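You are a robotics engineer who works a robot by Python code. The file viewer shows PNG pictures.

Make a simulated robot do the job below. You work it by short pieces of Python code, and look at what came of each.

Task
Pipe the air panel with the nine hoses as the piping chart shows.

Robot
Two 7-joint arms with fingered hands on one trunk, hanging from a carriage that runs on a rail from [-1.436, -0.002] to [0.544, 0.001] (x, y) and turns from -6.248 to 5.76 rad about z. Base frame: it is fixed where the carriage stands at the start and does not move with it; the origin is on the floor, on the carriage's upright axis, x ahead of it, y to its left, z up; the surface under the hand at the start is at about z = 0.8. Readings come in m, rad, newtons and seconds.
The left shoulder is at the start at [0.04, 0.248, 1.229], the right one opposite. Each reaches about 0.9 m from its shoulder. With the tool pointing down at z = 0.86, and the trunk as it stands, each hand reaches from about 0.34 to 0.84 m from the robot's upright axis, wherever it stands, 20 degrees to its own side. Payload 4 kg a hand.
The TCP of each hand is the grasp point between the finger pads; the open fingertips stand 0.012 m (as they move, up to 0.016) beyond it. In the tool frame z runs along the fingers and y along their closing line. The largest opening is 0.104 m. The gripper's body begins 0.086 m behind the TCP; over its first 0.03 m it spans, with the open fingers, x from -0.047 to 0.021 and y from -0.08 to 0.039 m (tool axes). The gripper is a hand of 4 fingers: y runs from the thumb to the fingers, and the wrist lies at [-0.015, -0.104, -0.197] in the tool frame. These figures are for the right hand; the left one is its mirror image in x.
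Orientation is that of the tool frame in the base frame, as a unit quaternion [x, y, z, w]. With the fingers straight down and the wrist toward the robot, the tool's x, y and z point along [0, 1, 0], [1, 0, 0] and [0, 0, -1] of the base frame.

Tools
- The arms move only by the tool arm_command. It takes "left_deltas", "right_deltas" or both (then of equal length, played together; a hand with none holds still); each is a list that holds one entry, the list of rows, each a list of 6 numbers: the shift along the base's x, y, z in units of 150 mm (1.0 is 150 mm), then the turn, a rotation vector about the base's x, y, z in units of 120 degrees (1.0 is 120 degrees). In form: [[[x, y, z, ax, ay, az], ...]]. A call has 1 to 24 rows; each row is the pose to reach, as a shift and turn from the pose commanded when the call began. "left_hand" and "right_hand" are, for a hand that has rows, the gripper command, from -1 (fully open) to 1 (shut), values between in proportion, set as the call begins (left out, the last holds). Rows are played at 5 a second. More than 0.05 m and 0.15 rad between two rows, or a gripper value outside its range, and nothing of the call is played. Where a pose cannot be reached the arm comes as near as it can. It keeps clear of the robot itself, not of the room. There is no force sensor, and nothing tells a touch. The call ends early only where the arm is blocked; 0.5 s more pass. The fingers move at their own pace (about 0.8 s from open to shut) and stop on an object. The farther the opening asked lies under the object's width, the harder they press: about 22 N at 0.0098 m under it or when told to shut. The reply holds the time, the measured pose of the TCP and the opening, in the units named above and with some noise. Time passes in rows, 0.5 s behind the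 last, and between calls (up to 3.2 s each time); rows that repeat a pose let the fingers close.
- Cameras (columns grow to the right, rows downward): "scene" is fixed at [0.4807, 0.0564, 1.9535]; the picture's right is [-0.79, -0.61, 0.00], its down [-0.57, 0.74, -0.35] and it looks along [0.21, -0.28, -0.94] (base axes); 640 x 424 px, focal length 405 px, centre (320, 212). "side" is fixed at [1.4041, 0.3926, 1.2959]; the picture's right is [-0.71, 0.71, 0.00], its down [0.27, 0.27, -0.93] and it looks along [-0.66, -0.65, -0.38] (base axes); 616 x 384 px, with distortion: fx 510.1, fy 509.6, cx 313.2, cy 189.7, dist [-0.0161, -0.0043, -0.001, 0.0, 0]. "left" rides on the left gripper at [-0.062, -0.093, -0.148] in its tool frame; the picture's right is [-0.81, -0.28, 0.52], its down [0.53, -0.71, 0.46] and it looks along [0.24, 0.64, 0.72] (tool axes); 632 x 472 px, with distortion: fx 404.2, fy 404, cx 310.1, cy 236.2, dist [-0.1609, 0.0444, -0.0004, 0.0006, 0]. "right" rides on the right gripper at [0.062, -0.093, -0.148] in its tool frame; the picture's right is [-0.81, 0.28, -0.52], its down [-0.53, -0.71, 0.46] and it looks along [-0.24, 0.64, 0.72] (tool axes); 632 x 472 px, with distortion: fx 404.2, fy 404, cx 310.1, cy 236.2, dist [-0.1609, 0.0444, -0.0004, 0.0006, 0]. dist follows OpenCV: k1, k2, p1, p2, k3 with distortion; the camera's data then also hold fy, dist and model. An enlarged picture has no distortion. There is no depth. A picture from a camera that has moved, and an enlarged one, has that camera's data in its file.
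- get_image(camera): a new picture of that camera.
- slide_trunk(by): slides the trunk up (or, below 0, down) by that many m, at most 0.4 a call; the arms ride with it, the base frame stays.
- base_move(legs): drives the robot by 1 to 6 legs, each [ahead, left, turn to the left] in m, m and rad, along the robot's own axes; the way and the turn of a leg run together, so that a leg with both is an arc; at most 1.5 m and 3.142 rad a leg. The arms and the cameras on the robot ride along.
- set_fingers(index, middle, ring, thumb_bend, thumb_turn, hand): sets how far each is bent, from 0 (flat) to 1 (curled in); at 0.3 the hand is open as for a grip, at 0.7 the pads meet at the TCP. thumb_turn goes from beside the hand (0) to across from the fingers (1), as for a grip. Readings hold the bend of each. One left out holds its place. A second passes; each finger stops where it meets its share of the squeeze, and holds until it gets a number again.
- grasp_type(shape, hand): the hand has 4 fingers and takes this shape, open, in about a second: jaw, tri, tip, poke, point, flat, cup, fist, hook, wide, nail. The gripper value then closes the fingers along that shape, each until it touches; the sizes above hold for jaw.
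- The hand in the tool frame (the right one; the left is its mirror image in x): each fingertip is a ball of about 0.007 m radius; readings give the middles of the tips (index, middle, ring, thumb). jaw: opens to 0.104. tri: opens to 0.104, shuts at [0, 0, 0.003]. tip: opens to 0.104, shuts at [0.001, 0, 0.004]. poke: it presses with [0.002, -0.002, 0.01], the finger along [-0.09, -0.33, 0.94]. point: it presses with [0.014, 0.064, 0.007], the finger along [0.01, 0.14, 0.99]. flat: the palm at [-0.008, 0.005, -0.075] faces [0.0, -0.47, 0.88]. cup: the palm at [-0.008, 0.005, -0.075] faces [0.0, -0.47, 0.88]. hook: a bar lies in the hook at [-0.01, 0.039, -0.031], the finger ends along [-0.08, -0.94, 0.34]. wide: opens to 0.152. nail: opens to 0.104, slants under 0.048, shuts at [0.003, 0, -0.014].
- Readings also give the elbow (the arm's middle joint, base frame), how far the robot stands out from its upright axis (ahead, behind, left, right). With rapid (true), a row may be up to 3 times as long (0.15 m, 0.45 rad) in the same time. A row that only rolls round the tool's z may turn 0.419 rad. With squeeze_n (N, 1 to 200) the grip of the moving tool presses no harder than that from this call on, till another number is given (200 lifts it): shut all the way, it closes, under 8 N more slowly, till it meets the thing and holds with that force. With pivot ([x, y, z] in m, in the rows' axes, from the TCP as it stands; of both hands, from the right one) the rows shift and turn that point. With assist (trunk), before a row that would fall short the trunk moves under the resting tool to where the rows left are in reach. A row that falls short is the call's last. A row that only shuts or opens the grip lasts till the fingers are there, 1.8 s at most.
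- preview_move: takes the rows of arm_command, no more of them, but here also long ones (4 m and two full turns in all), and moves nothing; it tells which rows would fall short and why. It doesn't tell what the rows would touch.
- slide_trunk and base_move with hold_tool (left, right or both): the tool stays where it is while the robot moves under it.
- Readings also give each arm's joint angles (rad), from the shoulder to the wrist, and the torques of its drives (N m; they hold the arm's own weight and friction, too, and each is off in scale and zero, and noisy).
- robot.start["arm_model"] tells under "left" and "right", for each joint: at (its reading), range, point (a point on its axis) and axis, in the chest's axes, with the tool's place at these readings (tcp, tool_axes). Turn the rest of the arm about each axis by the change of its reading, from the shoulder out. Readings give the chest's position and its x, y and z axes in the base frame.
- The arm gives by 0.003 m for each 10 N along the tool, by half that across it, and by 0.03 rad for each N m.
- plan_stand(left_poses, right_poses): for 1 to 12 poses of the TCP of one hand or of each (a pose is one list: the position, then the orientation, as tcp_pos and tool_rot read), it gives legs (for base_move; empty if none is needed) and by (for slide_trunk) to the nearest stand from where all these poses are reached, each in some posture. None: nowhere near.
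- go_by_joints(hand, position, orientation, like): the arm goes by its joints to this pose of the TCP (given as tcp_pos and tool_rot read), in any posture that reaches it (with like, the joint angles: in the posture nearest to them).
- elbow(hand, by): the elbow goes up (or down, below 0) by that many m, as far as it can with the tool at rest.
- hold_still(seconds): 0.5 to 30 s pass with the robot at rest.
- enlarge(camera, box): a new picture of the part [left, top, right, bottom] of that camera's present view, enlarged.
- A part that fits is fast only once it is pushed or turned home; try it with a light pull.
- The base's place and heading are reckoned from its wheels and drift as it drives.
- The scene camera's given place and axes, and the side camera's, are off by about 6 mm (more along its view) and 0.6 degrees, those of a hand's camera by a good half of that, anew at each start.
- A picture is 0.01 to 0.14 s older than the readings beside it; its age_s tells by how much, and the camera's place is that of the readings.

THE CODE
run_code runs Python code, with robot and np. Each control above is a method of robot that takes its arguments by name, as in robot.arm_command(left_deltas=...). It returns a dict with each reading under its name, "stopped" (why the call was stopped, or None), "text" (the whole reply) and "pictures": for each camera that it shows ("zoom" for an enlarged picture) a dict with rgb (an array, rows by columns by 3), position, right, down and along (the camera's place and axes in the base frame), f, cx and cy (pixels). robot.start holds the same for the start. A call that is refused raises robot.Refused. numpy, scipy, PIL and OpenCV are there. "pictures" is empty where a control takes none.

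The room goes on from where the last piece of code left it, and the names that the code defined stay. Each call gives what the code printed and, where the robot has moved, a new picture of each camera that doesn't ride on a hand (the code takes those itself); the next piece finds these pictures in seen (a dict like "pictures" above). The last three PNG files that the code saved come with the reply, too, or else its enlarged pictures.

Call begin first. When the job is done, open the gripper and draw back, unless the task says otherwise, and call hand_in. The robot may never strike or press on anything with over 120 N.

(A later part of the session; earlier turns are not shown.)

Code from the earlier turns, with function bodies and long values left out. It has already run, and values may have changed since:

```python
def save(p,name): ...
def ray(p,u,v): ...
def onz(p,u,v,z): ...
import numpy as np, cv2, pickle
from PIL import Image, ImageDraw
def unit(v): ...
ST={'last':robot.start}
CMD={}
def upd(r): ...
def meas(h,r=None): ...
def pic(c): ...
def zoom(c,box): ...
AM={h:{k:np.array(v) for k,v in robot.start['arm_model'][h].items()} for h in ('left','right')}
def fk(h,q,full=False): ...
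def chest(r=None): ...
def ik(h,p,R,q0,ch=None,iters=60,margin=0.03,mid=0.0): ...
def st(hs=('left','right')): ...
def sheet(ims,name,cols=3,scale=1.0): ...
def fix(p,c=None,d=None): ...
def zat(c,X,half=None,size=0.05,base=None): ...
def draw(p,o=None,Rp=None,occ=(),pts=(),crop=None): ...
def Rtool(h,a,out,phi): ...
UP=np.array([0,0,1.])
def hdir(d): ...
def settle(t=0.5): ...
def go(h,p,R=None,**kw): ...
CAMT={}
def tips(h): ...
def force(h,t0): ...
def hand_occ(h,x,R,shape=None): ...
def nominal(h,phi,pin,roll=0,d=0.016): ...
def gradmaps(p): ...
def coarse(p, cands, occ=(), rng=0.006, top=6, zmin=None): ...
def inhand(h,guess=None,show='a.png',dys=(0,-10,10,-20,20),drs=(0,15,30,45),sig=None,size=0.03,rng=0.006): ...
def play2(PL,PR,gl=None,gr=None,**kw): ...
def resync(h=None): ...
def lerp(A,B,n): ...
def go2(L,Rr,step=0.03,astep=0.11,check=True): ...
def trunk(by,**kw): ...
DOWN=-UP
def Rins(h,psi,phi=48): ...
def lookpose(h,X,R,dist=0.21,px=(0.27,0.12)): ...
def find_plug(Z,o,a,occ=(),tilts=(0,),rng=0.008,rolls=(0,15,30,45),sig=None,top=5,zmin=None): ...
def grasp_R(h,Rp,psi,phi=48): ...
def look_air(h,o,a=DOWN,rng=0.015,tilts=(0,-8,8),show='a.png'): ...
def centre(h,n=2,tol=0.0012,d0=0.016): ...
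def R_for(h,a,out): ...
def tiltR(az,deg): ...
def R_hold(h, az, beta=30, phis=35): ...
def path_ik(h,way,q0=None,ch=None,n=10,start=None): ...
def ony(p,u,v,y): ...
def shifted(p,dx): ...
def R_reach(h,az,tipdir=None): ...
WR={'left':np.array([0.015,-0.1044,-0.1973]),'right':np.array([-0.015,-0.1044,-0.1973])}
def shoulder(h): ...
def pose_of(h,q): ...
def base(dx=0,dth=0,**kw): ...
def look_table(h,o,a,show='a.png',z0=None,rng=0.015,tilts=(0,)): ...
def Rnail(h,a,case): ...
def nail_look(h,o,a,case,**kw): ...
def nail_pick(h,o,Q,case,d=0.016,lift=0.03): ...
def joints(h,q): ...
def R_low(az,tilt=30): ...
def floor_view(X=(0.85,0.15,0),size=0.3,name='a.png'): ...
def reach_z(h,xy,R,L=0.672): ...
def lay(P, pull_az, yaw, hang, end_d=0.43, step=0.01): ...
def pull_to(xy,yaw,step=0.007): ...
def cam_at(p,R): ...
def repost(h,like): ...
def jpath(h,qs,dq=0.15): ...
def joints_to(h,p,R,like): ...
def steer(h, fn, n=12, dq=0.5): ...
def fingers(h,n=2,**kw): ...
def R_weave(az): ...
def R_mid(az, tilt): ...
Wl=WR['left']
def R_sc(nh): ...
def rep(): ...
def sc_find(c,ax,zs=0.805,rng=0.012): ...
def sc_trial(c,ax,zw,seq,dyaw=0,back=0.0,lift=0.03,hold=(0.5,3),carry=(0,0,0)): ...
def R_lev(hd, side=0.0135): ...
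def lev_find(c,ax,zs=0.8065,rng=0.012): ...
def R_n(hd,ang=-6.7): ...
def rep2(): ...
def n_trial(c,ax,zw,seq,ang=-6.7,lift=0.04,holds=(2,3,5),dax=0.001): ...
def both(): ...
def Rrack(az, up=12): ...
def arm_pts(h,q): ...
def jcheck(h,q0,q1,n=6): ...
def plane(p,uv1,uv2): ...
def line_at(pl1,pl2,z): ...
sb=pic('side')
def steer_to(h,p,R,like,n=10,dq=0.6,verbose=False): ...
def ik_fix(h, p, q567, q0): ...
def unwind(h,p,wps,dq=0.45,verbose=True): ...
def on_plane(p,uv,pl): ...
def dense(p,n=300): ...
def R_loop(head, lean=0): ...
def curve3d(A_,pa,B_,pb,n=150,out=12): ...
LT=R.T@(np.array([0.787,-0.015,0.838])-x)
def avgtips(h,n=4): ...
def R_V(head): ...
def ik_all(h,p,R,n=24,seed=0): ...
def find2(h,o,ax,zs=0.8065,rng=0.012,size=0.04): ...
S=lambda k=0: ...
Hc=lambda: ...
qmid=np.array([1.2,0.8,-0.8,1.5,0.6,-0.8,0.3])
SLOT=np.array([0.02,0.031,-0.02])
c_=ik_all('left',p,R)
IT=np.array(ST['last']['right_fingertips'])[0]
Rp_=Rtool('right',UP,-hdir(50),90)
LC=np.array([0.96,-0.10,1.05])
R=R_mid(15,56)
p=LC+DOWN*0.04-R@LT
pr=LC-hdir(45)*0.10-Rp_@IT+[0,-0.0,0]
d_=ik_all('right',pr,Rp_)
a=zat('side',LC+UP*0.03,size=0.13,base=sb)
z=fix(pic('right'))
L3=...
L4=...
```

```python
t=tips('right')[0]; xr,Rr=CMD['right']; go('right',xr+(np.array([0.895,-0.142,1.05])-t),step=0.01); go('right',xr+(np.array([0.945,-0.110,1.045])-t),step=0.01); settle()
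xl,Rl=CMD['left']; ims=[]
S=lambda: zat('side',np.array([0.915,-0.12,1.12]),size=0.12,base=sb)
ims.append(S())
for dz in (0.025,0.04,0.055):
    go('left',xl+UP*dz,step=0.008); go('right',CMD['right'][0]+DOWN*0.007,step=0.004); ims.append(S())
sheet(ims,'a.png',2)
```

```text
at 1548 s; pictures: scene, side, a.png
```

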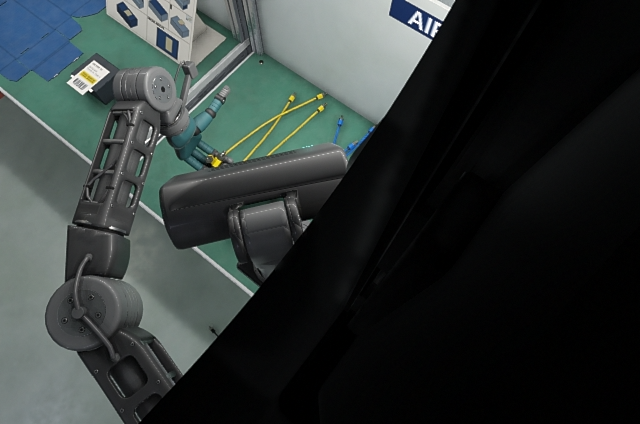

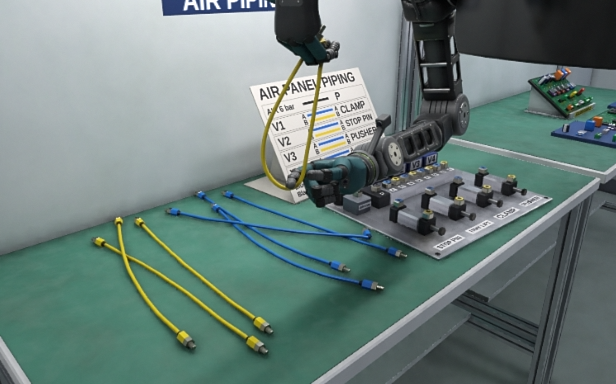

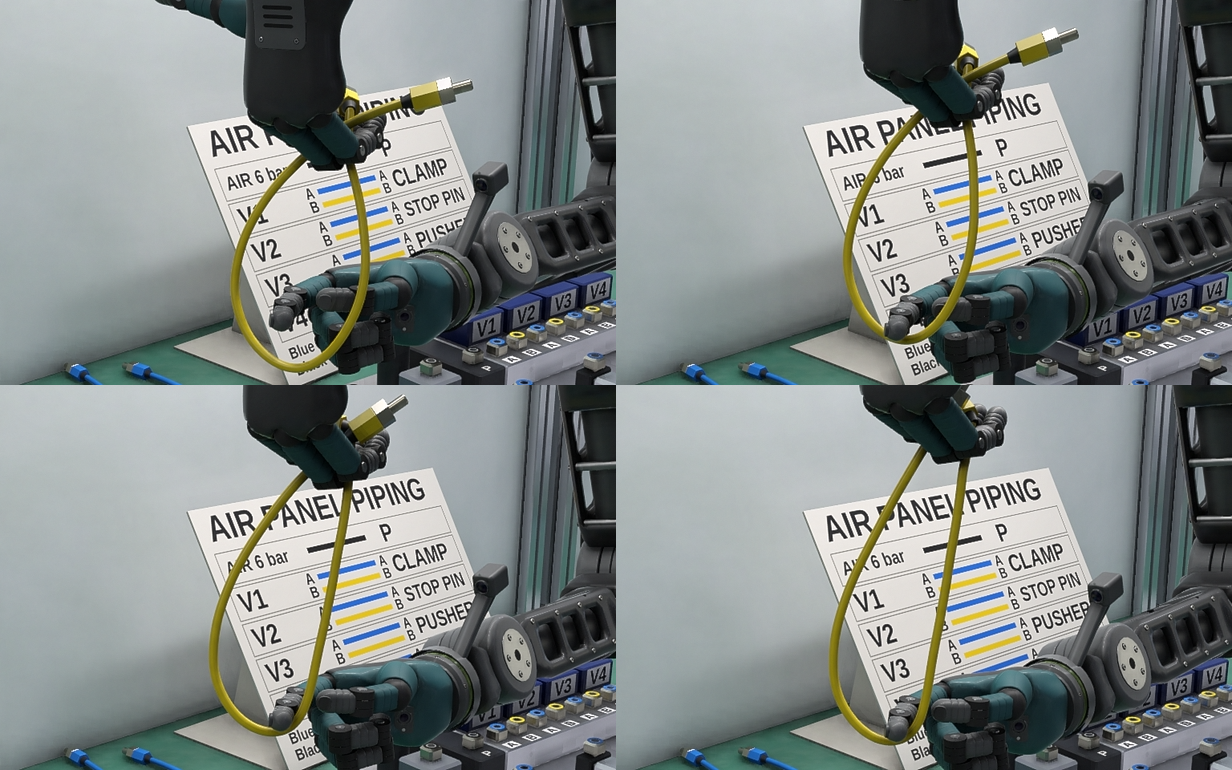

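```python
go('left',xl+UP*0.015,step=0.008); xr2=CMD['right'][0]; go('right',xr2-hdir(40)*0.11,step=0.012); settle(1)
a=zat('side',np.array([0.92,-0.12,1.09]),size=0.11,base=sb); z=fix(pic('right')); y=fix(pic('left')); sheet([a,z,y],'a.png',2)
```

```text
at 1557 s; pictures: scene, side, a.png
```

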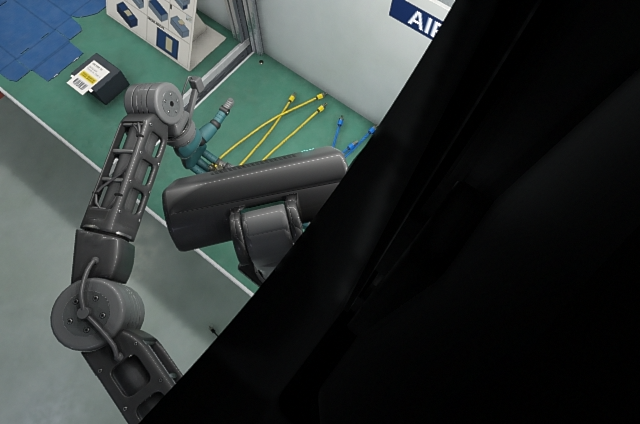

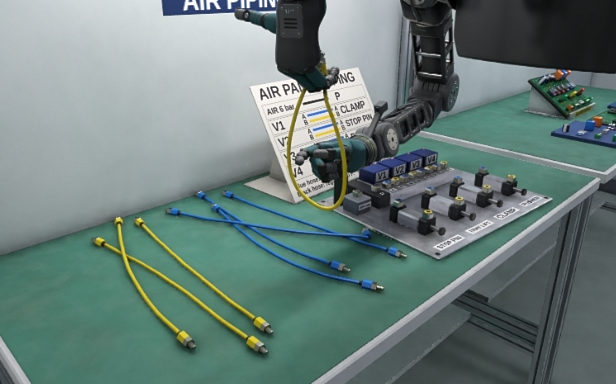

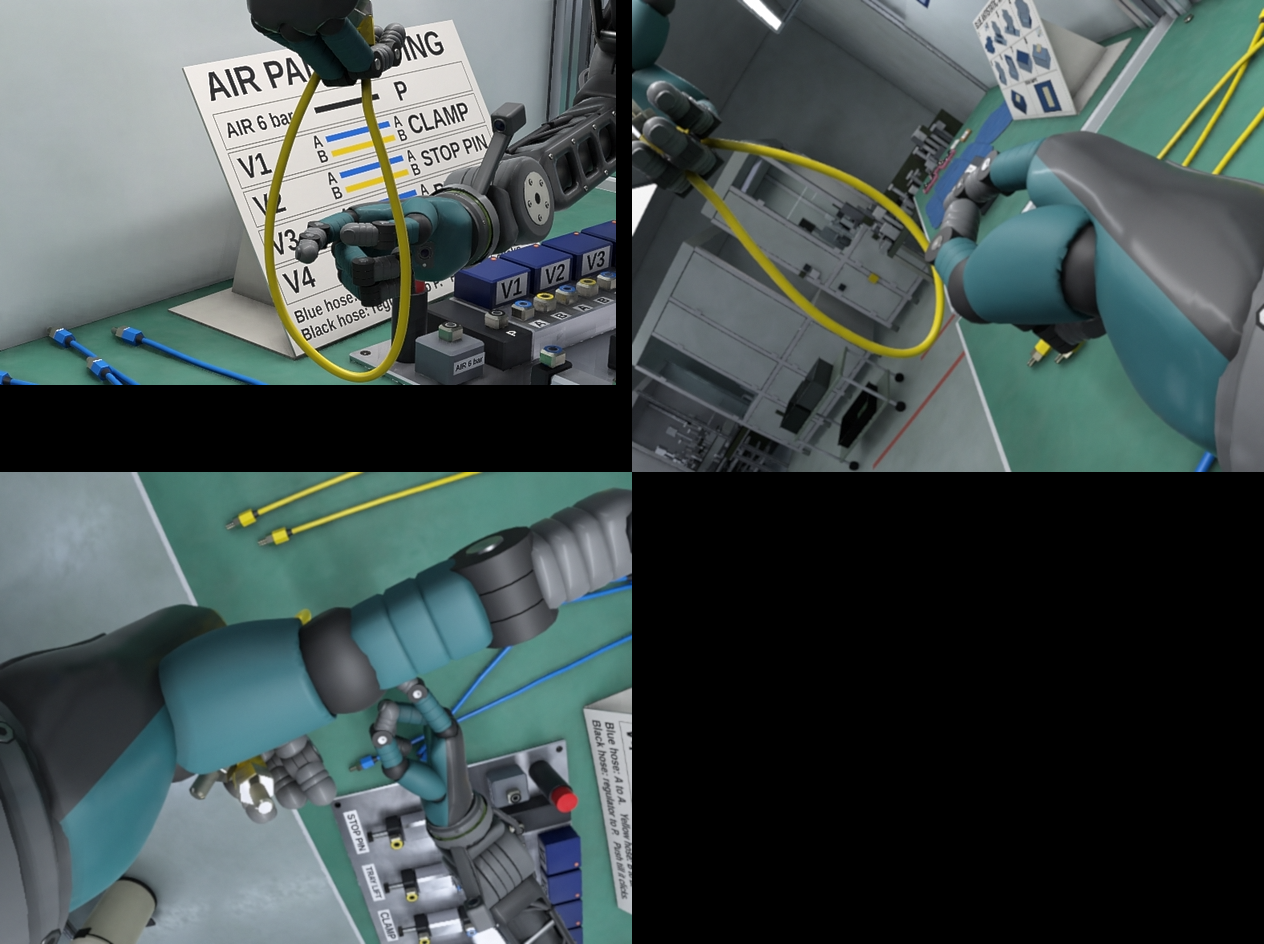

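```python
L3=curve3d(a,[(316,77),(290,130),(275,190),(269,245),(274,300),(295,345),(325,368),(358,377),(388,362),(403,325),(405,270),(396,205),(380,140),(366,85)],z,[(80,143),(135,152),(190,168),(240,195),(280,225),(302,260),(308,300),(298,338),(272,352),(235,345),(190,315),(145,270),(100,222),(60,178)],n=200,out=16)
x,R=meas('left'); LP=(L3-x)@R; print(np.round(L3,3)); dW=np.linalg.norm(LP-Wl,axis=1); print(np.round(dW,3)); cen=LP.mean(0); U_,S_,Vt=np.linalg.svd(LP-cen); nL=Vt[2]*np.sign(Vt[2][2]); LT=LP[dW.argmax()]; print('normal',nL,'tip',LT)
fingers('left',2,thumb_turn=1.0,thumb_bend=0.05)
go('right',CMD['right'][0]+[0.03,-0.2,0.08]); go('left',[0.72,0.2,1.15]); 
steer_to('right',*pose_of('right',qmid),qmid); upd(robot.grasp_type(shape='jaw',hand='right')); st()
save(pic('left'),'a.png')
```

```text
[[ 0.904 -0.132  1.151]
 [ 0.911 -0.14   1.13 ]
 [ 0.915 -0.147  1.107]
 [ 0.919 -0.151  1.083]
 [ 0.923 -0.151  1.059]
 [ 0.925 -0.15   1.034]
 [ 0.924 -0.142  1.01 ]
 [ 0.921 -0.128  0.991]
 [ 0.911 -0.11   0.978]
 [ 0.896 -0.091  0.979]
 [ 0.895 -0.07   1.003]
 [ 0.891 -0.07   1.029]
 [ 0.885 -0.077  1.05 ]
 [ 0.883 -0.084  1.072]
 [ 0.883 -0.09   1.095]
 [ 0.886 -0.096  1.117]
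 [ 0.889 -0.102  1.139]]
[0.224 0.244 0.267 0.29  0.314 0.338 0.361 0.379 0.392 0.394 0.371 0.347
 0.326 0.305 0.283 0.26  0.238]
normal [-0.2349 -0.4581  0.8573] tip [0.0374 0.1884 0.0648]
left [0.7206, 0.2004, 1.151] q [1.646, 1.114, -1.557, 2.159, 1.957, -1.724, 1.325] elb [0.6211, 0.5259, 1.3317] open 0.0577
right [1.1756, -0.3174, 1.3114] q [1.251, 0.838, -0.892, 1.503, 0.618, -0.764, 0.36] elb [0.6711, -0.4731, 1.2603] open 0.0917
base [0.4049, 0.0008, -0.01] chest [0.4061, 0.0012, 1.3164] out [0.825, 0.094, 0.593, 0.554] t 1577.4
at 1577 s; pictures: scene, side, a.png
```

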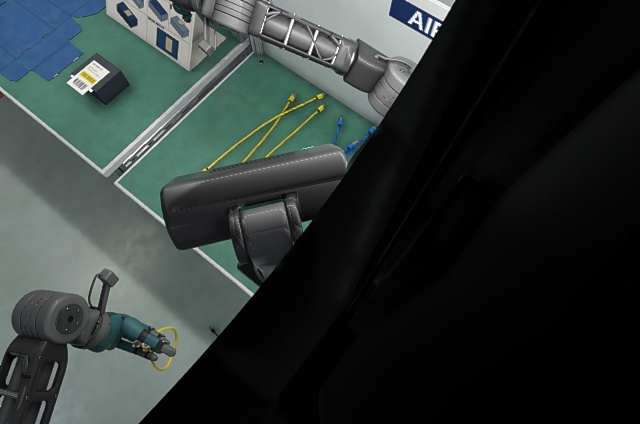

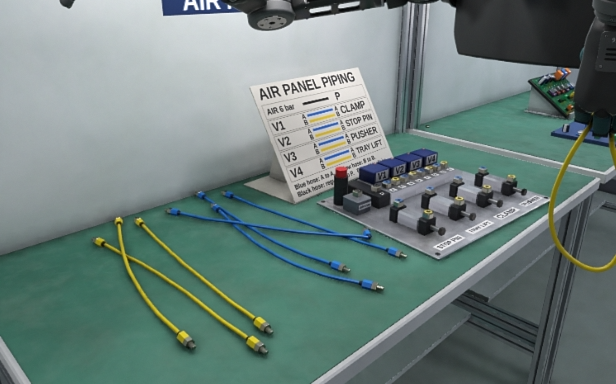

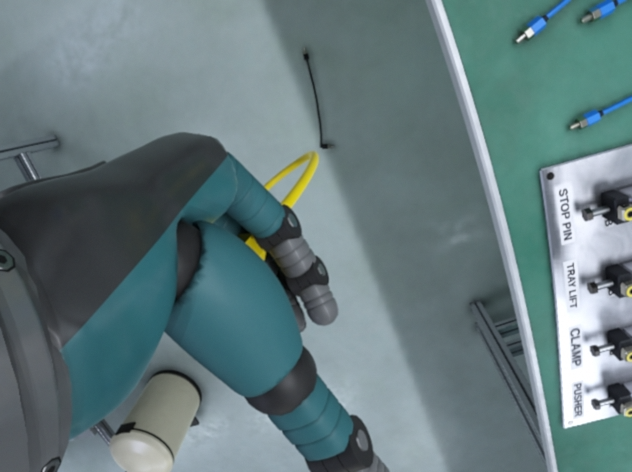

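```python
a=fix(pic('left')); print('bin',np.round(onz(a,185,395,0),2),'stand',np.round(onz(a,55,143,0),2),'hose',np.round(onz(a,307,55,0.007),3),np.round(onz(a,323,146,0.007),3))
GLp=unit(LT-Wl); nH=unit(nL-GLp*(nL@GLp)); LL=np.linalg.norm(LT-Wl)
def hang_pose(F,head,S=None):
    S=shoulder('left') if S is None else S; u=unit(np.array(F)-S); w=hdir(head); w=unit(w-u*(w@u))
    R=np.c_[u,w,np.cross(u,w)]@np.c_[GLp,nH,np.cross(GLp,nH)].T
    return np.array(F)-R@LT,R,np.linalg.norm(np.array(F)-S)-LL
for qq in ([1.5,0.2,0,1.2,0,-0.5,0],[2.0,0.2,0,1.6,0,-0.5,0],[1.8,0.1,-0.6,1.9,0.3,-0.8,0]): print(np.round(pose_of('right',qq)[0],2),*arm_pts('right',qq))
S=shoulder('left'); F=S+unit([0.12,0.2,-1.04])*(LL+0.64); p,R,L=hang_pose(F,210); print(np.round(p,3),L)
for m_,q in ik_all('left',p,R)[:5]: print(round(m_,2),np.round(q,2),*arm_pts('left',q))
```

```text
bin [-0.1   1.24  0.  ] stand [1.06 1.16 0.  ] hose [0.945 0.215 0.007] [0.667 0.275 0.007]
[ 1.14 -0.37  1.73] [ 0.76 -0.31  1.32] [ 0.94 -0.35  1.63]
[ 0.64 -0.33  2.02] [ 0.72 -0.31  1.48] [ 0.59 -0.32  1.81]
[0.74 0.08 1.81] [ 0.75 -0.26  1.41] [ 0.63 -0.06  1.68]
[0.476 0.364 0.473] 0.6399999999999999
0.83 [ 0.11  0.64 -1.55  0.86  0.53 -0.36  1.31] [0.48 0.42 1.04] [0.52 0.37 0.69]
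0.56 [ 0.3   0.6  -2.01  0.86  0.46 -0.28  1.74] [0.52 0.41 1.04] [0.52 0.37 0.69]
0.83 [-0.18  0.54 -0.84  0.86  0.46 -0.47  0.79] [0.42 0.4  1.03] [0.52 0.37 0.69]
0.47 [ 0.34  0.59 -2.09  0.86  0.44 -0.27  1.84] [0.53 0.41 1.04] [0.52 0.37 0.69]
0.8 [-0.3   0.4  -0.43  0.86  0.35 -0.54  0.48] [0.39 0.37 1.02] [0.52 0.37 0.69]
at 1581 s; pictures: none, as the robot has not moved
```

```python
qt=ik('left',p,R,[0.11,0.64,-1.55,0.86,0.53,-0.36,1.31])[0]; jcheck('left',ST['last']['left_joint angles'],qt,5)
steer_to('left',p,R,qt,dq=0.45); st(['left'])
qr=np.array([1.7,0.15,-0.7,1.55,0.4,-0.6,0]); jcheck('right',ST['last']['right_joint angles'],qr,3)
trunk(-0.12)
steer_to('right',*pose_of('right',qr),qr); st()
```

```text
[0.72 0.2  1.15] elb [0.62 0.53 1.33] wr [0.82 0.24 1.35]
[0.82 0.19 0.98] elb [0.64 0.5  1.26] wr [0.89 0.26 1.18]
[0.83 0.24 0.77] elb [0.63 0.48 1.17] wr [0.86 0.29 0.98]
[0.7  0.31 0.58] elb [0.57 0.45 1.09] wr [0.73 0.33 0.8 ]
[0.48 0.36 0.47] elb [0.48 0.42 1.04] wr [0.52 0.37 0.69]
left [0.4764, 0.3663, 0.4754] q [0.279, 0.63, -1.937, 0.892, 0.449, -0.309, 1.696] elb [0.5154, 0.4172, 1.045] open 0.0582
base [0.4049, 0.0008, -0.01] chest [0.4048, -0.0002, 1.3155] out [0.829, 0.094, 0.49, 0.555] t 1595.3
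[ 1.17 -0.32  1.31] elb [ 0.67 -0.48  1.26] wr [ 0.97 -0.34  1.39]
[ 1.13 -0.1   1.55] elb [ 0.74 -0.39  1.31] wr [ 0.92 -0.19  1.54]
[0.95 0.07 1.75] elb [ 0.76 -0.28  1.38] wr [ 0.8  -0.06  1.66]
left [0.4765, 0.3633, 0.3546] q [0.284, 0.623, -1.957, 0.883, 0.449, -0.302, 1.712] elb [0.5178, 0.4175, 0.9252] open 0.055
right [0.9517, 0.0734, 1.6308] q [1.806, 0.251, -0.859, 1.546, 0.354, -0.557, 0.229] elb [0.7541, -0.3093, 1.29] open 0.0961
base [0.4049, 0.0008, -0.01] chest [0.407, 0.0004, 1.1964] out [0.574, 0.094, 0.489, 0.385] t 1604.7
at 1605 s; pictures: scene, side
```

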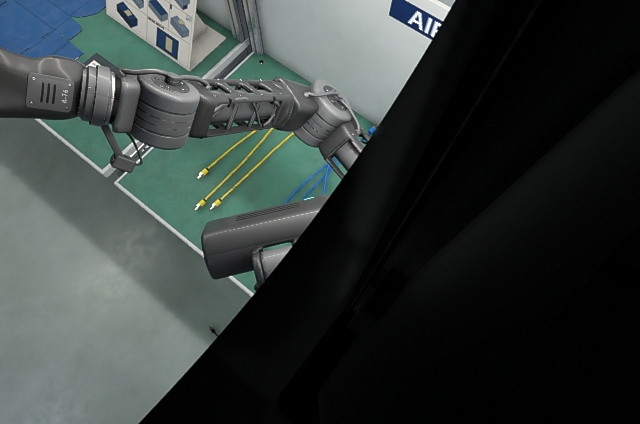

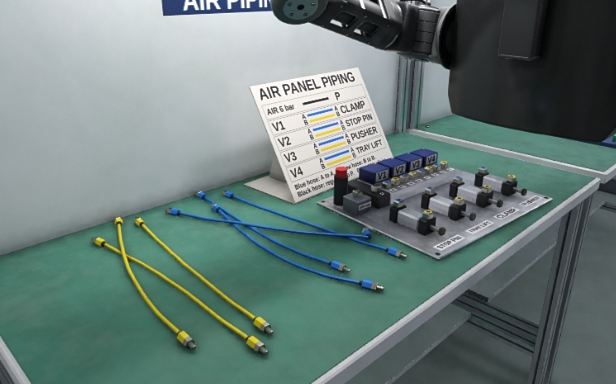

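```python
import inspect
settle()
ps=[pic(c) for c in ['side','scene','left']]
for p,n in zip(ps,['a','b','c']): save(p,n+'.png') if False else None
print(ST['last']['text'][:2500])
```

```text
time: 1608.5
left_tcp_pos: [0.4767, 0.3633, 0.3546]
left_tool_rot: [0.562, 0.756, -0.234, -0.24]
left_opening: 0.0572
left_shape: fingers
left_bend: [0.75, 0.76, 0.76, 0.03, 0.95]
left_fingertips: [[-0.005, -0.0035, -0.0029], [0.0108, -0.0065, -0.0055], [0.0253, -0.0093, -0.0101], [-0.002, -0.0768, -0.0057]]
left_joint angles: [0.284, 0.623, -1.957, 0.883, 0.449, -0.302, 1.712]
left_joint torques: [2.7, 5.27, 1.84, 0.37, 0.05, -0.14, 0.0]
left_elbow: [0.5178, 0.4175, 0.9252]
right_tcp_pos: [0.9515, 0.0735, 1.6309]
right_tool_rot: [0.186, 0.64, 0.43, 0.609]
right_opening: 0.0961
right_shape: jaw
right_bend: [0.31, 0.3, 0.3, 0.33, 0.97]
right_fingertips: [[0.0068, 0.0587, 0.0017], [-0.011, 0.059, 0.0034], [-0.027, 0.0598, 0.0004], [-0.0003, -0.0603, 0.0015]]
right_joint angles: [1.806, 0.251, -0.859, 1.546, 0.354, -0.557, 0.229]
right_joint torques: [17.38, 0.15, 6.91, 0.16, -0.13, 0.31, 0.03]
right_elbow: [0.7541, -0.3093, 1.29]
trunk travel left (down, up): [-0.318, 0.445]
robot x, y, heading: [0.4049, 0.0008, -0.01]
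stands out: [0.574, 0.094, 0.489, 0.385]
chest position: [0.407, 0.0004, 1.1964]
chest axes: [[1.0, -0.0066, 0.0], [0.0066, 1.0, 0.0], [0.0, 0.0, 1.0]]
at 1609 s; pictures: scene, side
```

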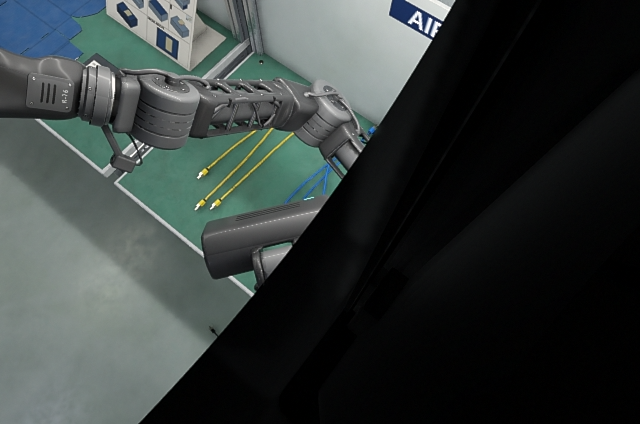

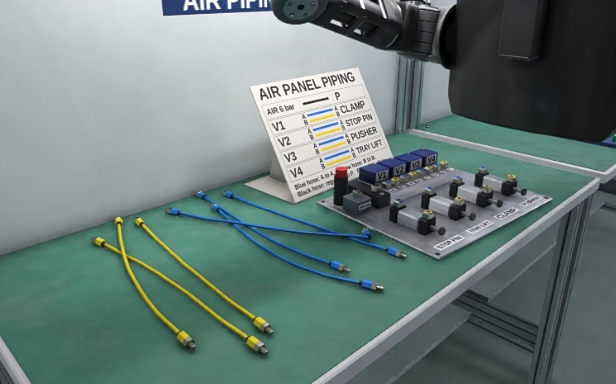

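```python
pl=fix(pic('left')); 
Image.fromarray(draw(pl,pts=[np.array([0.967,0.219,0.007]),np.array([0.667,0.275,0.007]),meas('left')[0]+meas('left')[1]@LT])).save('a.png')
print(meas('left'), shoulder('left'))
print(GLp,nH,LT,LL)
```

```text
(array([0.4767, 0.3633, 0.3546]), array([[-0.2529,  0.7376, -0.6261],
       [ 0.9623,  0.2586, -0.0841],
       [ 0.0999, -0.6237, -0.7752]])) [0.4486 0.2484 1.1964]
[0.057  0.7438 0.6659] [-0.2533 -0.6344  0.7303] [0.0374 0.1884 0.0648] 0.39363873502078617
at 1612 s; pictures: a.png
```

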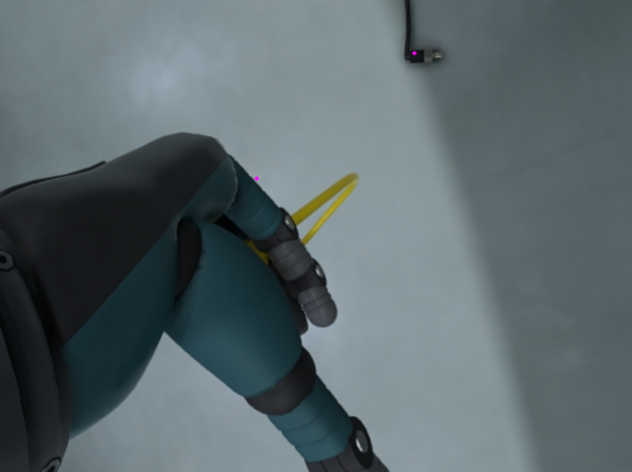

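```python
print(SLOT, WR if 'WR' in globals() else None)
p,R=meas('left'); o,d=ray(pl,357,175); d=unit(d)
for s in np.arange(0.26,0.42,0.02):
    X=o+d*s; T=R.T@(X-p); print(round(s,2),np.round(X,3),np.round(T,3),'from slot',np.round(np.linalg.norm(T-(SLOT if np.ndim(SLOT)==1 else 0)),3),'from wrist',np.round(np.linalg.norm(T-Wl),3))
z=fix(zoom('left',[220,130,420,330]),'left'); save(z,'a.png')
print(onz(pl,414,56,0.005), onz(pl,441,56,0.007), onz(pl,408,2,0.003))
```

```text
[ 0.02   0.031 -0.02 ] {'left': array([ 0.015 , -0.1044, -0.1973]), 'right': array([-0.015 , -0.1044, -0.1973])}
0.26 [0.532 0.341 0.266] [-0.044  0.091  0.036] from slot 0.104 from wrist 0.31
0.28 [0.534 0.345 0.246] [-0.043  0.105  0.05 ] from slot 0.119 from wrist 0.329
0.3 [0.535 0.349 0.227] [-0.041  0.119  0.064] from slot 0.136 from wrist 0.348
0.32 [0.536 0.353 0.207] [-0.04   0.133  0.078] from slot 0.154 from wrist 0.368
0.34 [0.538 0.356 0.187] [-0.039  0.147  0.092] from slot 0.172 from wrist 0.387
0.36 [0.539 0.36  0.168] [-0.037  0.161  0.106] from slot 0.19 from wrist 0.407
0.38 [0.54  0.364 0.148] [-0.036  0.176  0.12 ] from slot 0.209 from wrist 0.426
0.4 [0.541 0.368 0.129] [-0.035  0.19   0.134] from slot 0.228 from wrist 0.446
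[0.6638 0.2763 0.005 ] [0.6509 0.2466 0.007 ] [0.7307 0.2601 0.003 ]
at 1615 s; pictures: a.png
```

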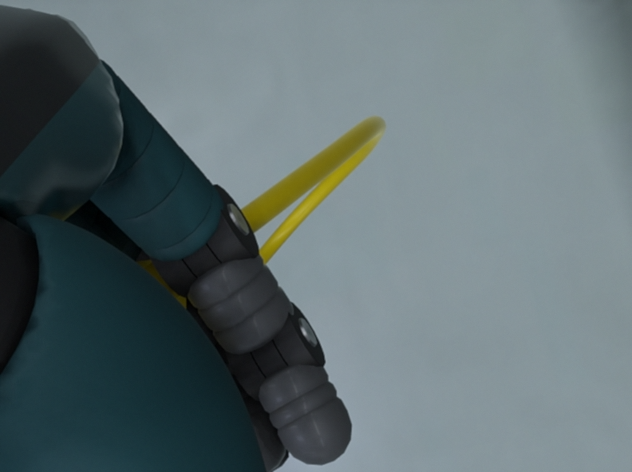

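```python
c,C=chest(); lo,hi=AM['right']['range'].T
from scipy.optimize import minimize
q0=np.array(ST['last']['right_joint angles'])
def camq(h,q):
    p,T=fk(h,q); return p+T@CAMT[h][0], T@CAMT[h][1], p
tgt=np.array([0.10,0.33,-1.0])
def cost(q):
    cp,Rc,p=camq('right',q); v=Rc.T@(tgt-cp); v=v/np.linalg.norm(v); want=unit([-0.15,-0.25,1])
    x,T,P,A=fk('right',q,True)
    return 30*np.sum((v-want)**2)+20*np.sum((cp-[0.40,0.28,0.15])**2)+0.01*np.sum((q-q0)**2)+200*max(0,0.0-P[3][2])**2+200*max(0,-0.02-p[2])**2
r=minimize(cost,q0,bounds=list(zip(lo+0.15,hi-0.15))); qv=r.x; print(np.round(qv,2),r.fun); print(camq('right',qv)); jcheck('right',q0,qv)
```

```text
[ 1.97 -0.25 -1.36  1.33  2.11 -1.45 -2.85] 0.19676936290226754
(array([0.3875, 0.2289, 0.1411]), array([[-0.8375, -0.304 , -0.4541],
       [-0.4438,  0.8632,  0.2405],
       [ 0.3189,  0.403 , -0.8579]]), array([ 0.295 ,  0.2989, -0.0004]))
[0.95 0.07 1.63] elb [ 0.75 -0.31  1.29] wr [ 0.8  -0.06  1.54]
[0.96 0.15 1.54] elb [ 0.75 -0.27  1.3 ] wr [ 0.8  -0.    1.52]
[0.94 0.21 1.45] elb [ 0.75 -0.24  1.31] wr [0.78 0.06 1.49]
[0.89 0.26 1.35] elb [ 0.75 -0.21  1.31] wr [0.77 0.11 1.47]
[0.81 0.3  1.26] elb [ 0.74 -0.17  1.32] wr [0.75 0.16 1.43]
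[0.7 0.3 1.2] elb [ 0.73 -0.14  1.32] wr [0.73 0.2  1.4 ]
at 1615 s; pictures: none, as the robot has not moved
```

```python
qv2=qv.copy(); qv2[4]-=np.pi; qv2[5]*=-1; qv2[6]+=np.pi
p,R=pose_of('right',qv); qv2,e=ik('right',p,R,qv2); print(qv2,e); jcheck('right',q0,qv2)
try: r=joints_to('right',p,R,qv2); print(r['right_joint angles'],r['stopped'])
except robot.Refused as e: print(e)
pr=fix(pic('right')); save(pr,'a.png')
```

```text
[ 1.9682 -0.2514 -1.3559  1.3305 -1.0303  1.4543  0.2896] 0.00012610678290029607
[0.95 0.07 1.63] elb [ 0.75 -0.31  1.29] wr [ 0.8  -0.06  1.54]
[0.87 0.17 1.64] elb [ 0.75 -0.27  1.3 ] wr [ 0.8  -0.    1.52]
[0.78 0.26 1.58] elb [ 0.75 -0.24  1.31] wr [0.78 0.06 1.49]
[0.7  0.33 1.46] elb [ 0.75 -0.21  1.31] wr [0.77 0.11 1.47]
[0.68 0.34 1.32] elb [ 0.74 -0.17  1.32] wr [0.75 0.16 1.43]
[0.7 0.3 1.2] elb [ 0.73 -0.14  1.32] wr [0.73 0.2  1.4 ]
[2.1, -0.23, -1.478, 1.332, -0.86, 1.361, 0.22] None
at 1622 s; pictures: scene, side, a.png
```

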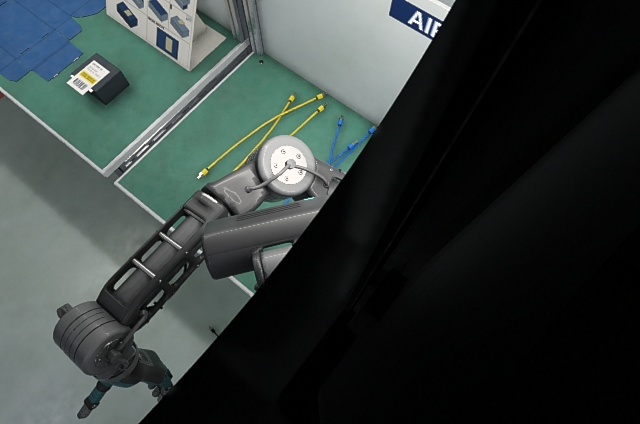

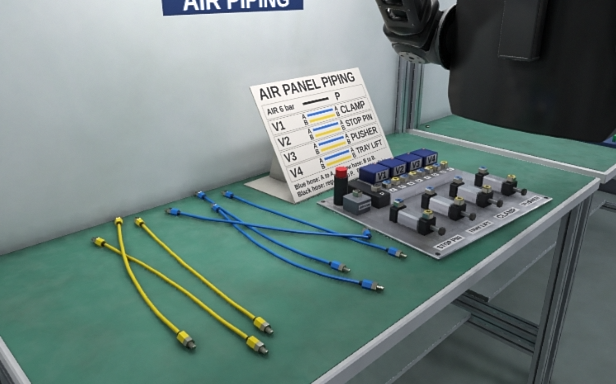

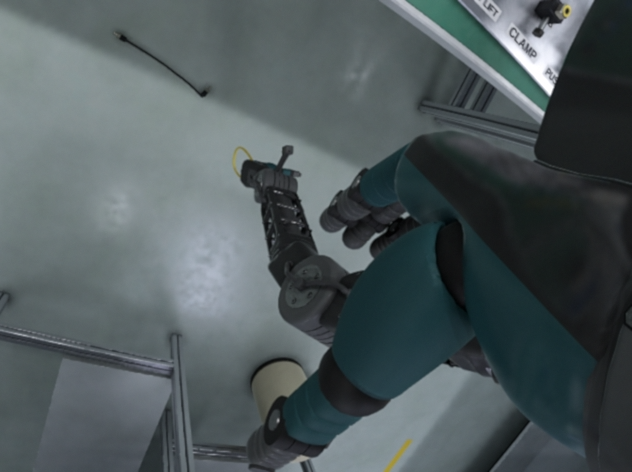

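```python
zr=fix(zoom('right',[205,125,311,204]),'right'); zl=fix(zoom('left',[200,130,420,294]),'left')
sheet([zr,zl],'a.png',cols=2)
zb=fix(zoom('right',[100,15,230,112]),'right'); save(zb,'b.png')
```

```text
at 1626 s; pictures: a.png, b.png
```

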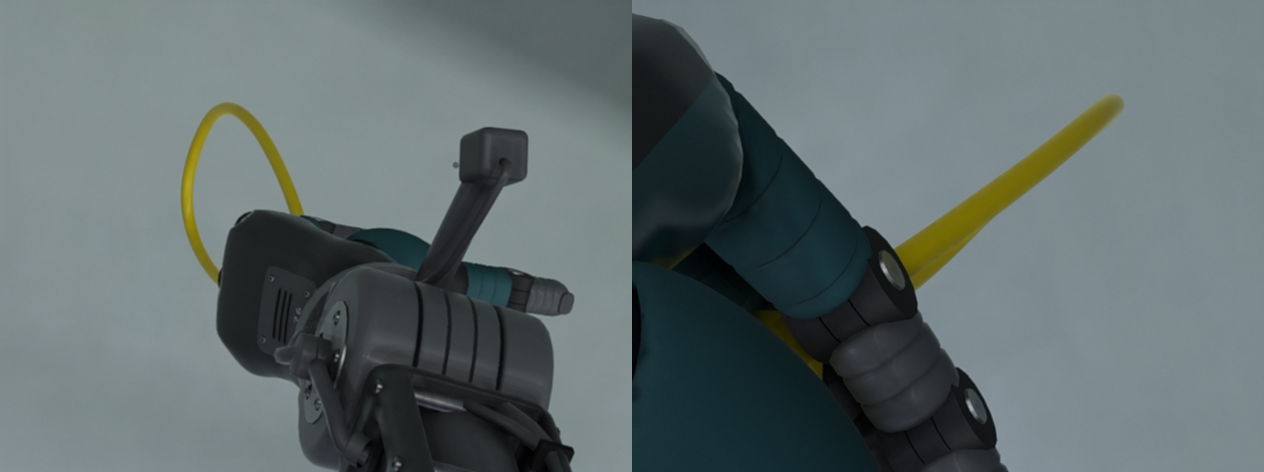

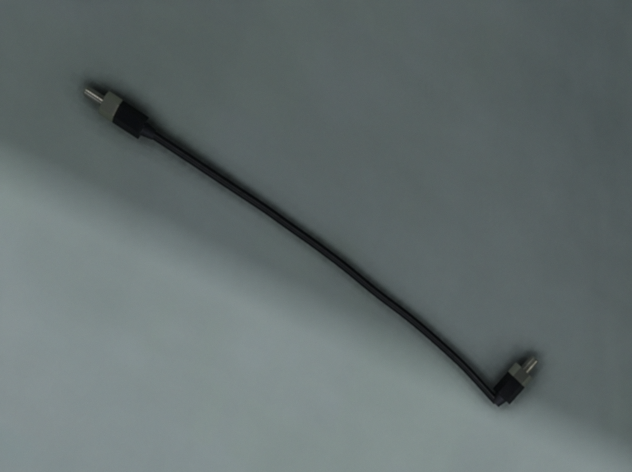

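```python
o1,d1=ray(zl,1115-632,102); _,d2=ray(zl,905-632,268); n=unit(np.cross(d1,d2))
p,R=meas('left'); pts=[(296,212),(275,160),(250,122),(227,107),(205,127),(190,170),(188,210),(198,250),(218,278)]
for u,v in pts:
    o,d=ray(zr,u,v); X=o+d*((o1-o)@n)/(d@n); T=R.T@(X-p); print(np.round(X,3),np.round(T,3),round(np.linalg.norm(T-Wl),3),round(np.linalg.norm(T-SLOT),3))
print('n tool',R.T@n,'world',n)
for uv in [(86,92),(143,127),(240,195),(330,255),(420,328),(497,402),(533,360)]: print(np.round(onz(zb,*uv,0.006),3))
```

```text
[0.516 0.365 0.335] [-0.011  0.042 -0.01 ] 0.239 0.034
[0.525 0.352 0.301] [-0.028  0.066  0.012] 0.273 0.068
[0.532 0.345 0.262] [-0.041  0.094  0.038] 0.313 0.105
[0.536 0.347 0.227] [-0.043  0.12   0.063] 0.348 0.137
[0.535 0.364 0.196] [-0.03   0.142  0.086] 0.379 0.162
[0.529 0.388 0.178] [-0.007  0.156  0.102] 0.397 0.177
[0.523 0.407 0.18 ] [0.013 0.154 0.103] 0.396 0.174
[0.516 0.42  0.202] [0.029 0.139 0.089] 0.376 0.154
[0.51  0.422 0.236] [0.037 0.114 0.065] 0.342 0.12
n tool [ 0.0729  0.697  -0.7133] world [0.9423 0.3104 0.1255]
[0.963 0.225 0.006]
[0.927 0.229 0.006]
[0.862 0.24  0.006]
[0.799 0.249 0.006]
[0.729 0.267 0.006]
[0.662 0.291 0.006]
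[0.649 0.252 0.006]
at 1626 s; pictures: none, as the robot has not moved
```

```python
LT=np.array([0.003,0.156,0.103]); LL=np.linalg.norm(LT-Wl); GLp=unit(LT-Wl); nH=np.array([-0.0729,-0.697,0.7133]); nH=unit(nH-GLp*(nH@GLp))
S=shoulder('left'); F=S+np.array([0.17,0.02,-0.99]); p,R,d=hang_pose(F,180); print(p,d)
r=go('left',p,R,step=0.015,astep=0.08); print(r['left_joint angles'],r['left_elbow'])
r=base(0.138); print(r['robot x, y, heading'])
trunk(1.06-chest()[0][2]); print(chest()[0],meas('left')[0],ST['last']['right_elbow'])
pr=fix(pic('right')); pl=fix(pic('left')); sheet([pr,pl],'a.png',cols=2)
```

```text
[0.5364 0.2613 0.3737] 0.607030547626436
[0.36, 0.572, -1.92, 1.107, 0.152, -0.545, 1.667] [0.5391, 0.3997, 0.9236]
[0.5445, 0.0015, -0.005]
[0.542  0.0004 1.0592] [0.6732 0.2622 0.2365] [0.8463, -0.1454, 1.2184]
at 1645 s; pictures: scene, side, a.png
```

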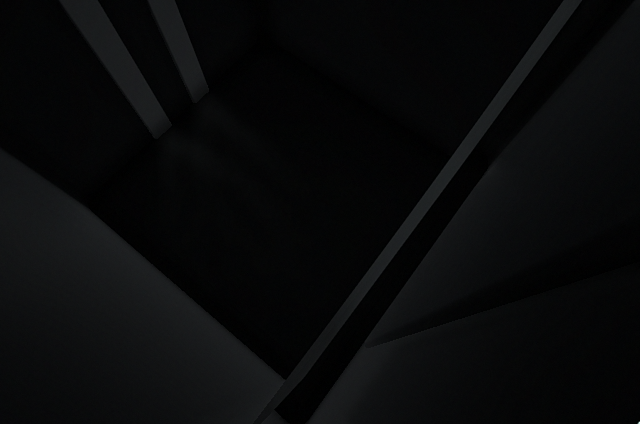

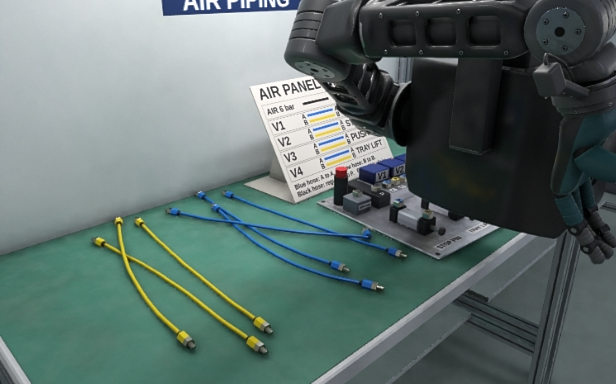

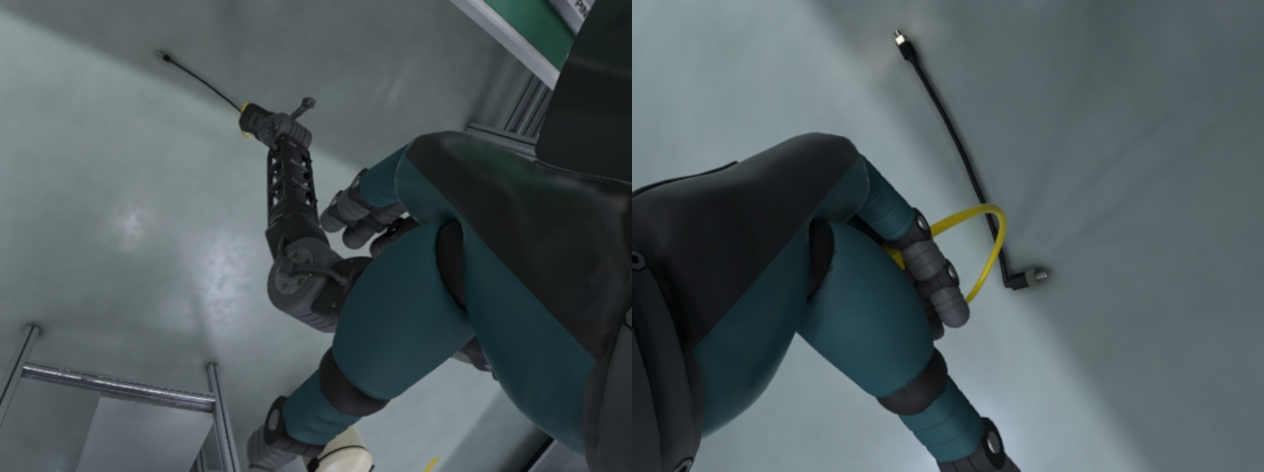

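```python
trunk(1.035-chest()[0][2]); print(chest()[0])
def bight(p_,u,v,L=0.176):
    p,R=meas('left'); s=p+R@SLOT; o,d=ray(p_,u,v); d=unit(d); b=(o-s)@d; t=-b+np.sqrt(b*b-((o-s)@(o-s)-L*L)); return o+d*t
settle(2); pl=fix(pic('left')); zl=fix(zoom('left',[260,150,460,350]),'left'); sheet([pl,zl],'a.png',cols=2)
p,R=meas('left'); print('slot',p+R@SLOT,'model tip',p+R@LT)
```

```text
[0.5418 0.0011 1.0366]
slot [0.7112 0.2803 0.214 ] model tip [0.7531 0.2705 0.0432]
at 1652 s; pictures: scene, side, a.png
```

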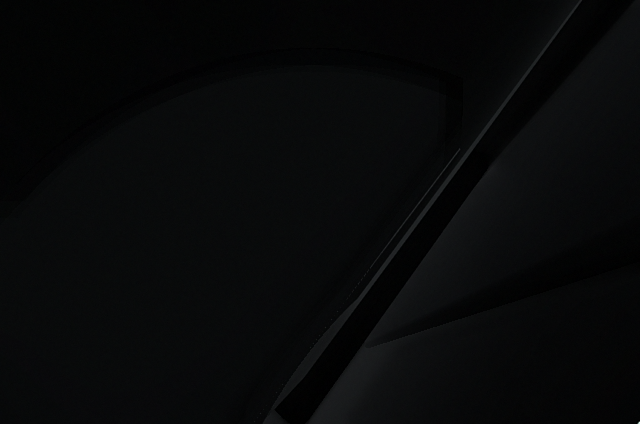

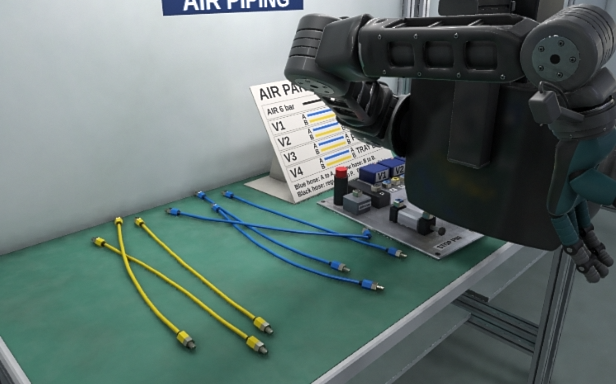

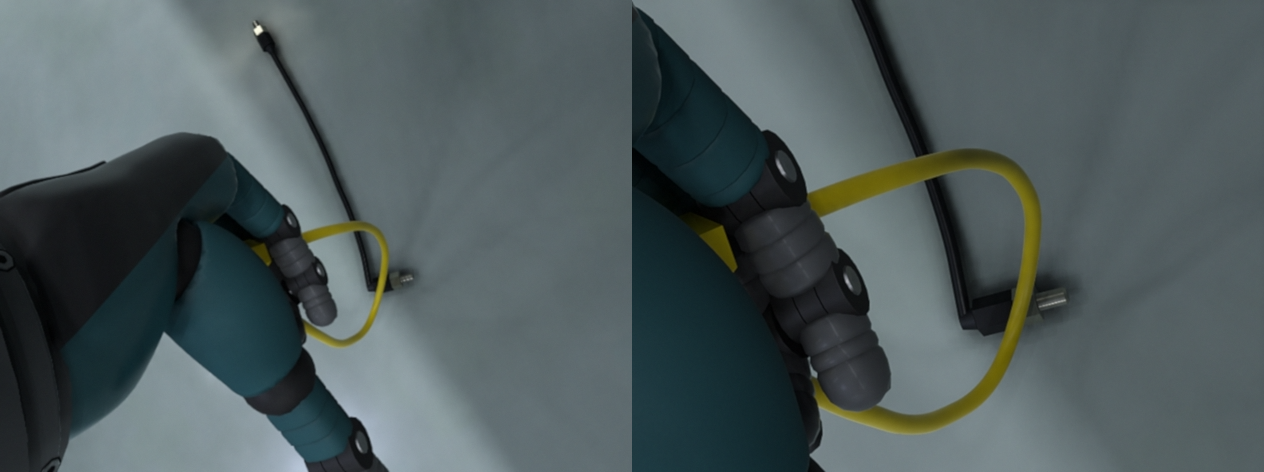

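```python
print(bight(pl,385,275), onz(pl,385,275,0.005), pl['position'])
ims=[]
for i in range(3):
    settle(1.0); ims.append(zoom('left',[260,150,460,350]))
ims.append(zat('right',[0.7,0.27,0.1],size=0.12))
sheet(ims,'a.png',cols=2)
```

```text
[0.6681 0.2594 0.0447] [0.6683 0.2676 0.005 ] [0.6659 0.1895 0.3819]
at 1659 s; pictures: scene, side, a.png
```

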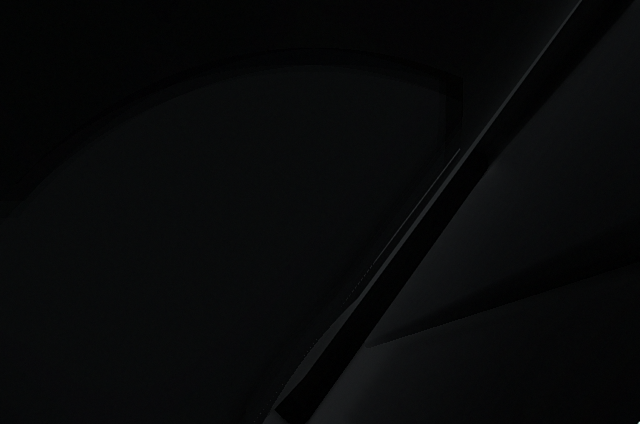

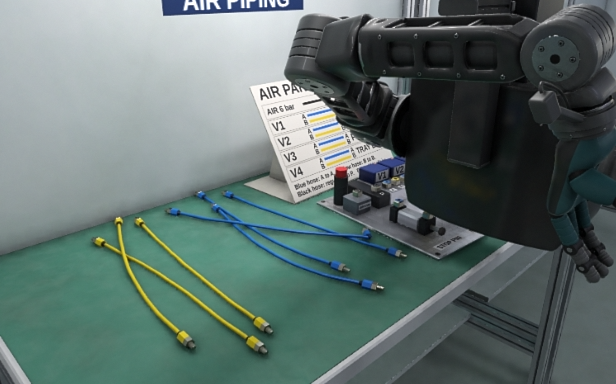

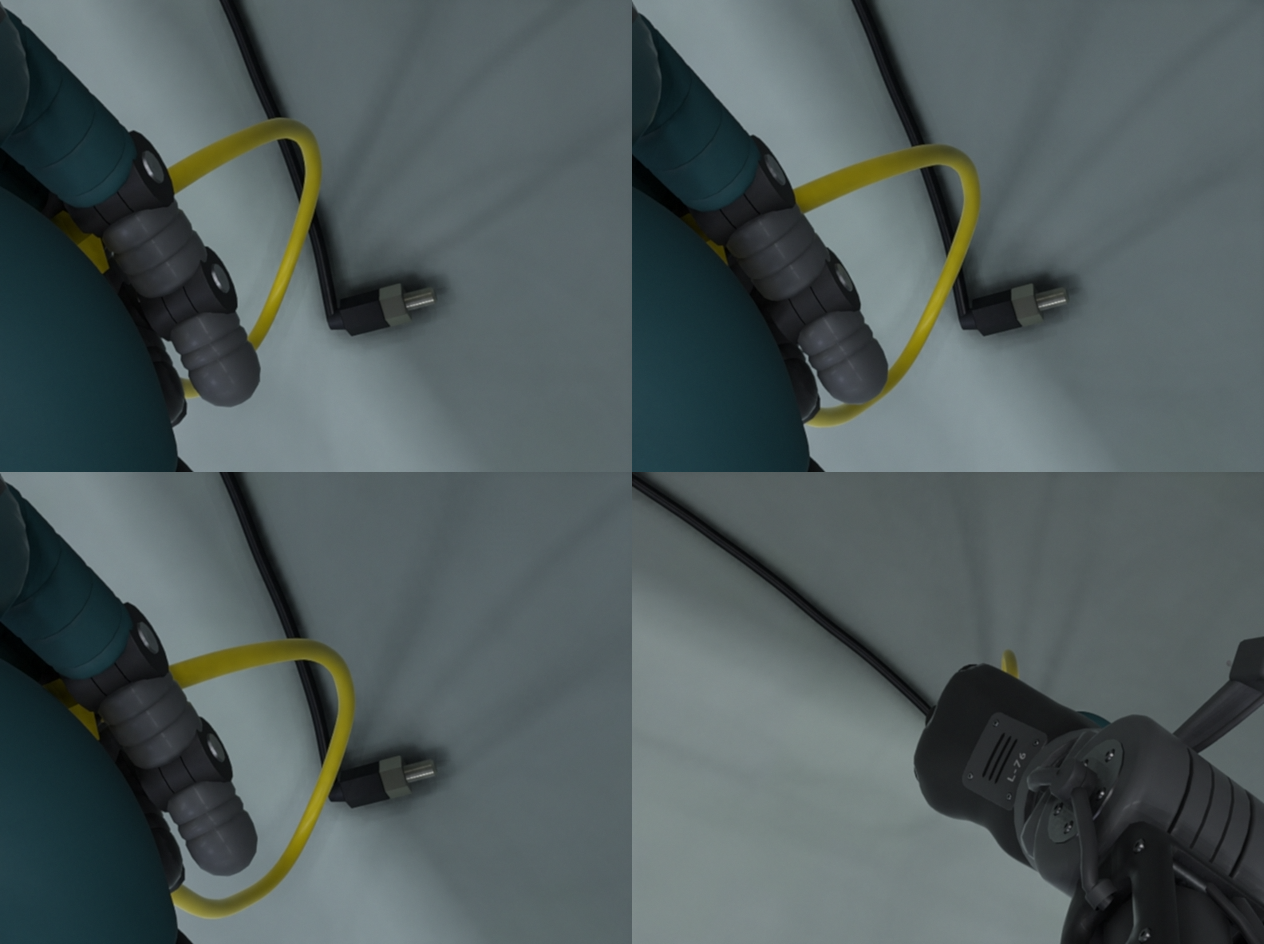

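```python
print([np.round(onz(pl,*uv,0.006),3) for uv in [(371,289),(413,277),(352,220),(318,135),(273,55),(254,21)]])
def slot_pose(P,head,tilt=0,yaw_only=False):
    # slot at P; loop axis tilted by 'tilt' deg from down towards the heading (negative: trailing)
    u=DOWN*np.cos(np.radians(tilt))+hdir(head)*np.sin(np.radians(tilt)); w=unit(hdir(head)-u*(hdir(head)@u))
    g=unit(LT-SLOT); n=unit(nH-g*(nH@g)); R=np.c_[u,w,np.cross(u,w)]@np.c_[g,n,np.cross(g,n)].T
    p=np.array(P)-R@SLOT; return p,R,np.linalg.norm(p+R@Wl-shoulder('left'))
p,R=meas('left'); print(np.degrees(np.arccos((R@unit(LT-SLOT))@DOWN)))
p,R,d=slot_pose([0.735,0.275,0.20],180,-10); print(p,d); go('left',p,R,step=0.004); settle(3)
p,R,d=slot_pose([0.735,0.275,0.175],180,-10); print(p,d); go('left',p,R,step=0.002); settle(2)
pl=fix(pic('left')); zl=fix(zoom('left',[260,150,460,350]),'left'); sheet([pl,zl],'a.png',cols=2)
```

```text
[array([0.665, 0.286, 0.006]), array([0.652, 0.247, 0.006]), array([0.729, 0.263, 0.006]), array([0.817, 0.24 , 0.006]), array([0.92 , 0.227, 0.006]), array([0.968, 0.22 , 0.006])]
14.103852584606653
[0.697  0.2572 0.1995] 0.6317254258585745
[0.697  0.2572 0.1745] 0.6561074377074758
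at 1672 s; pictures: scene, side, a.png
```

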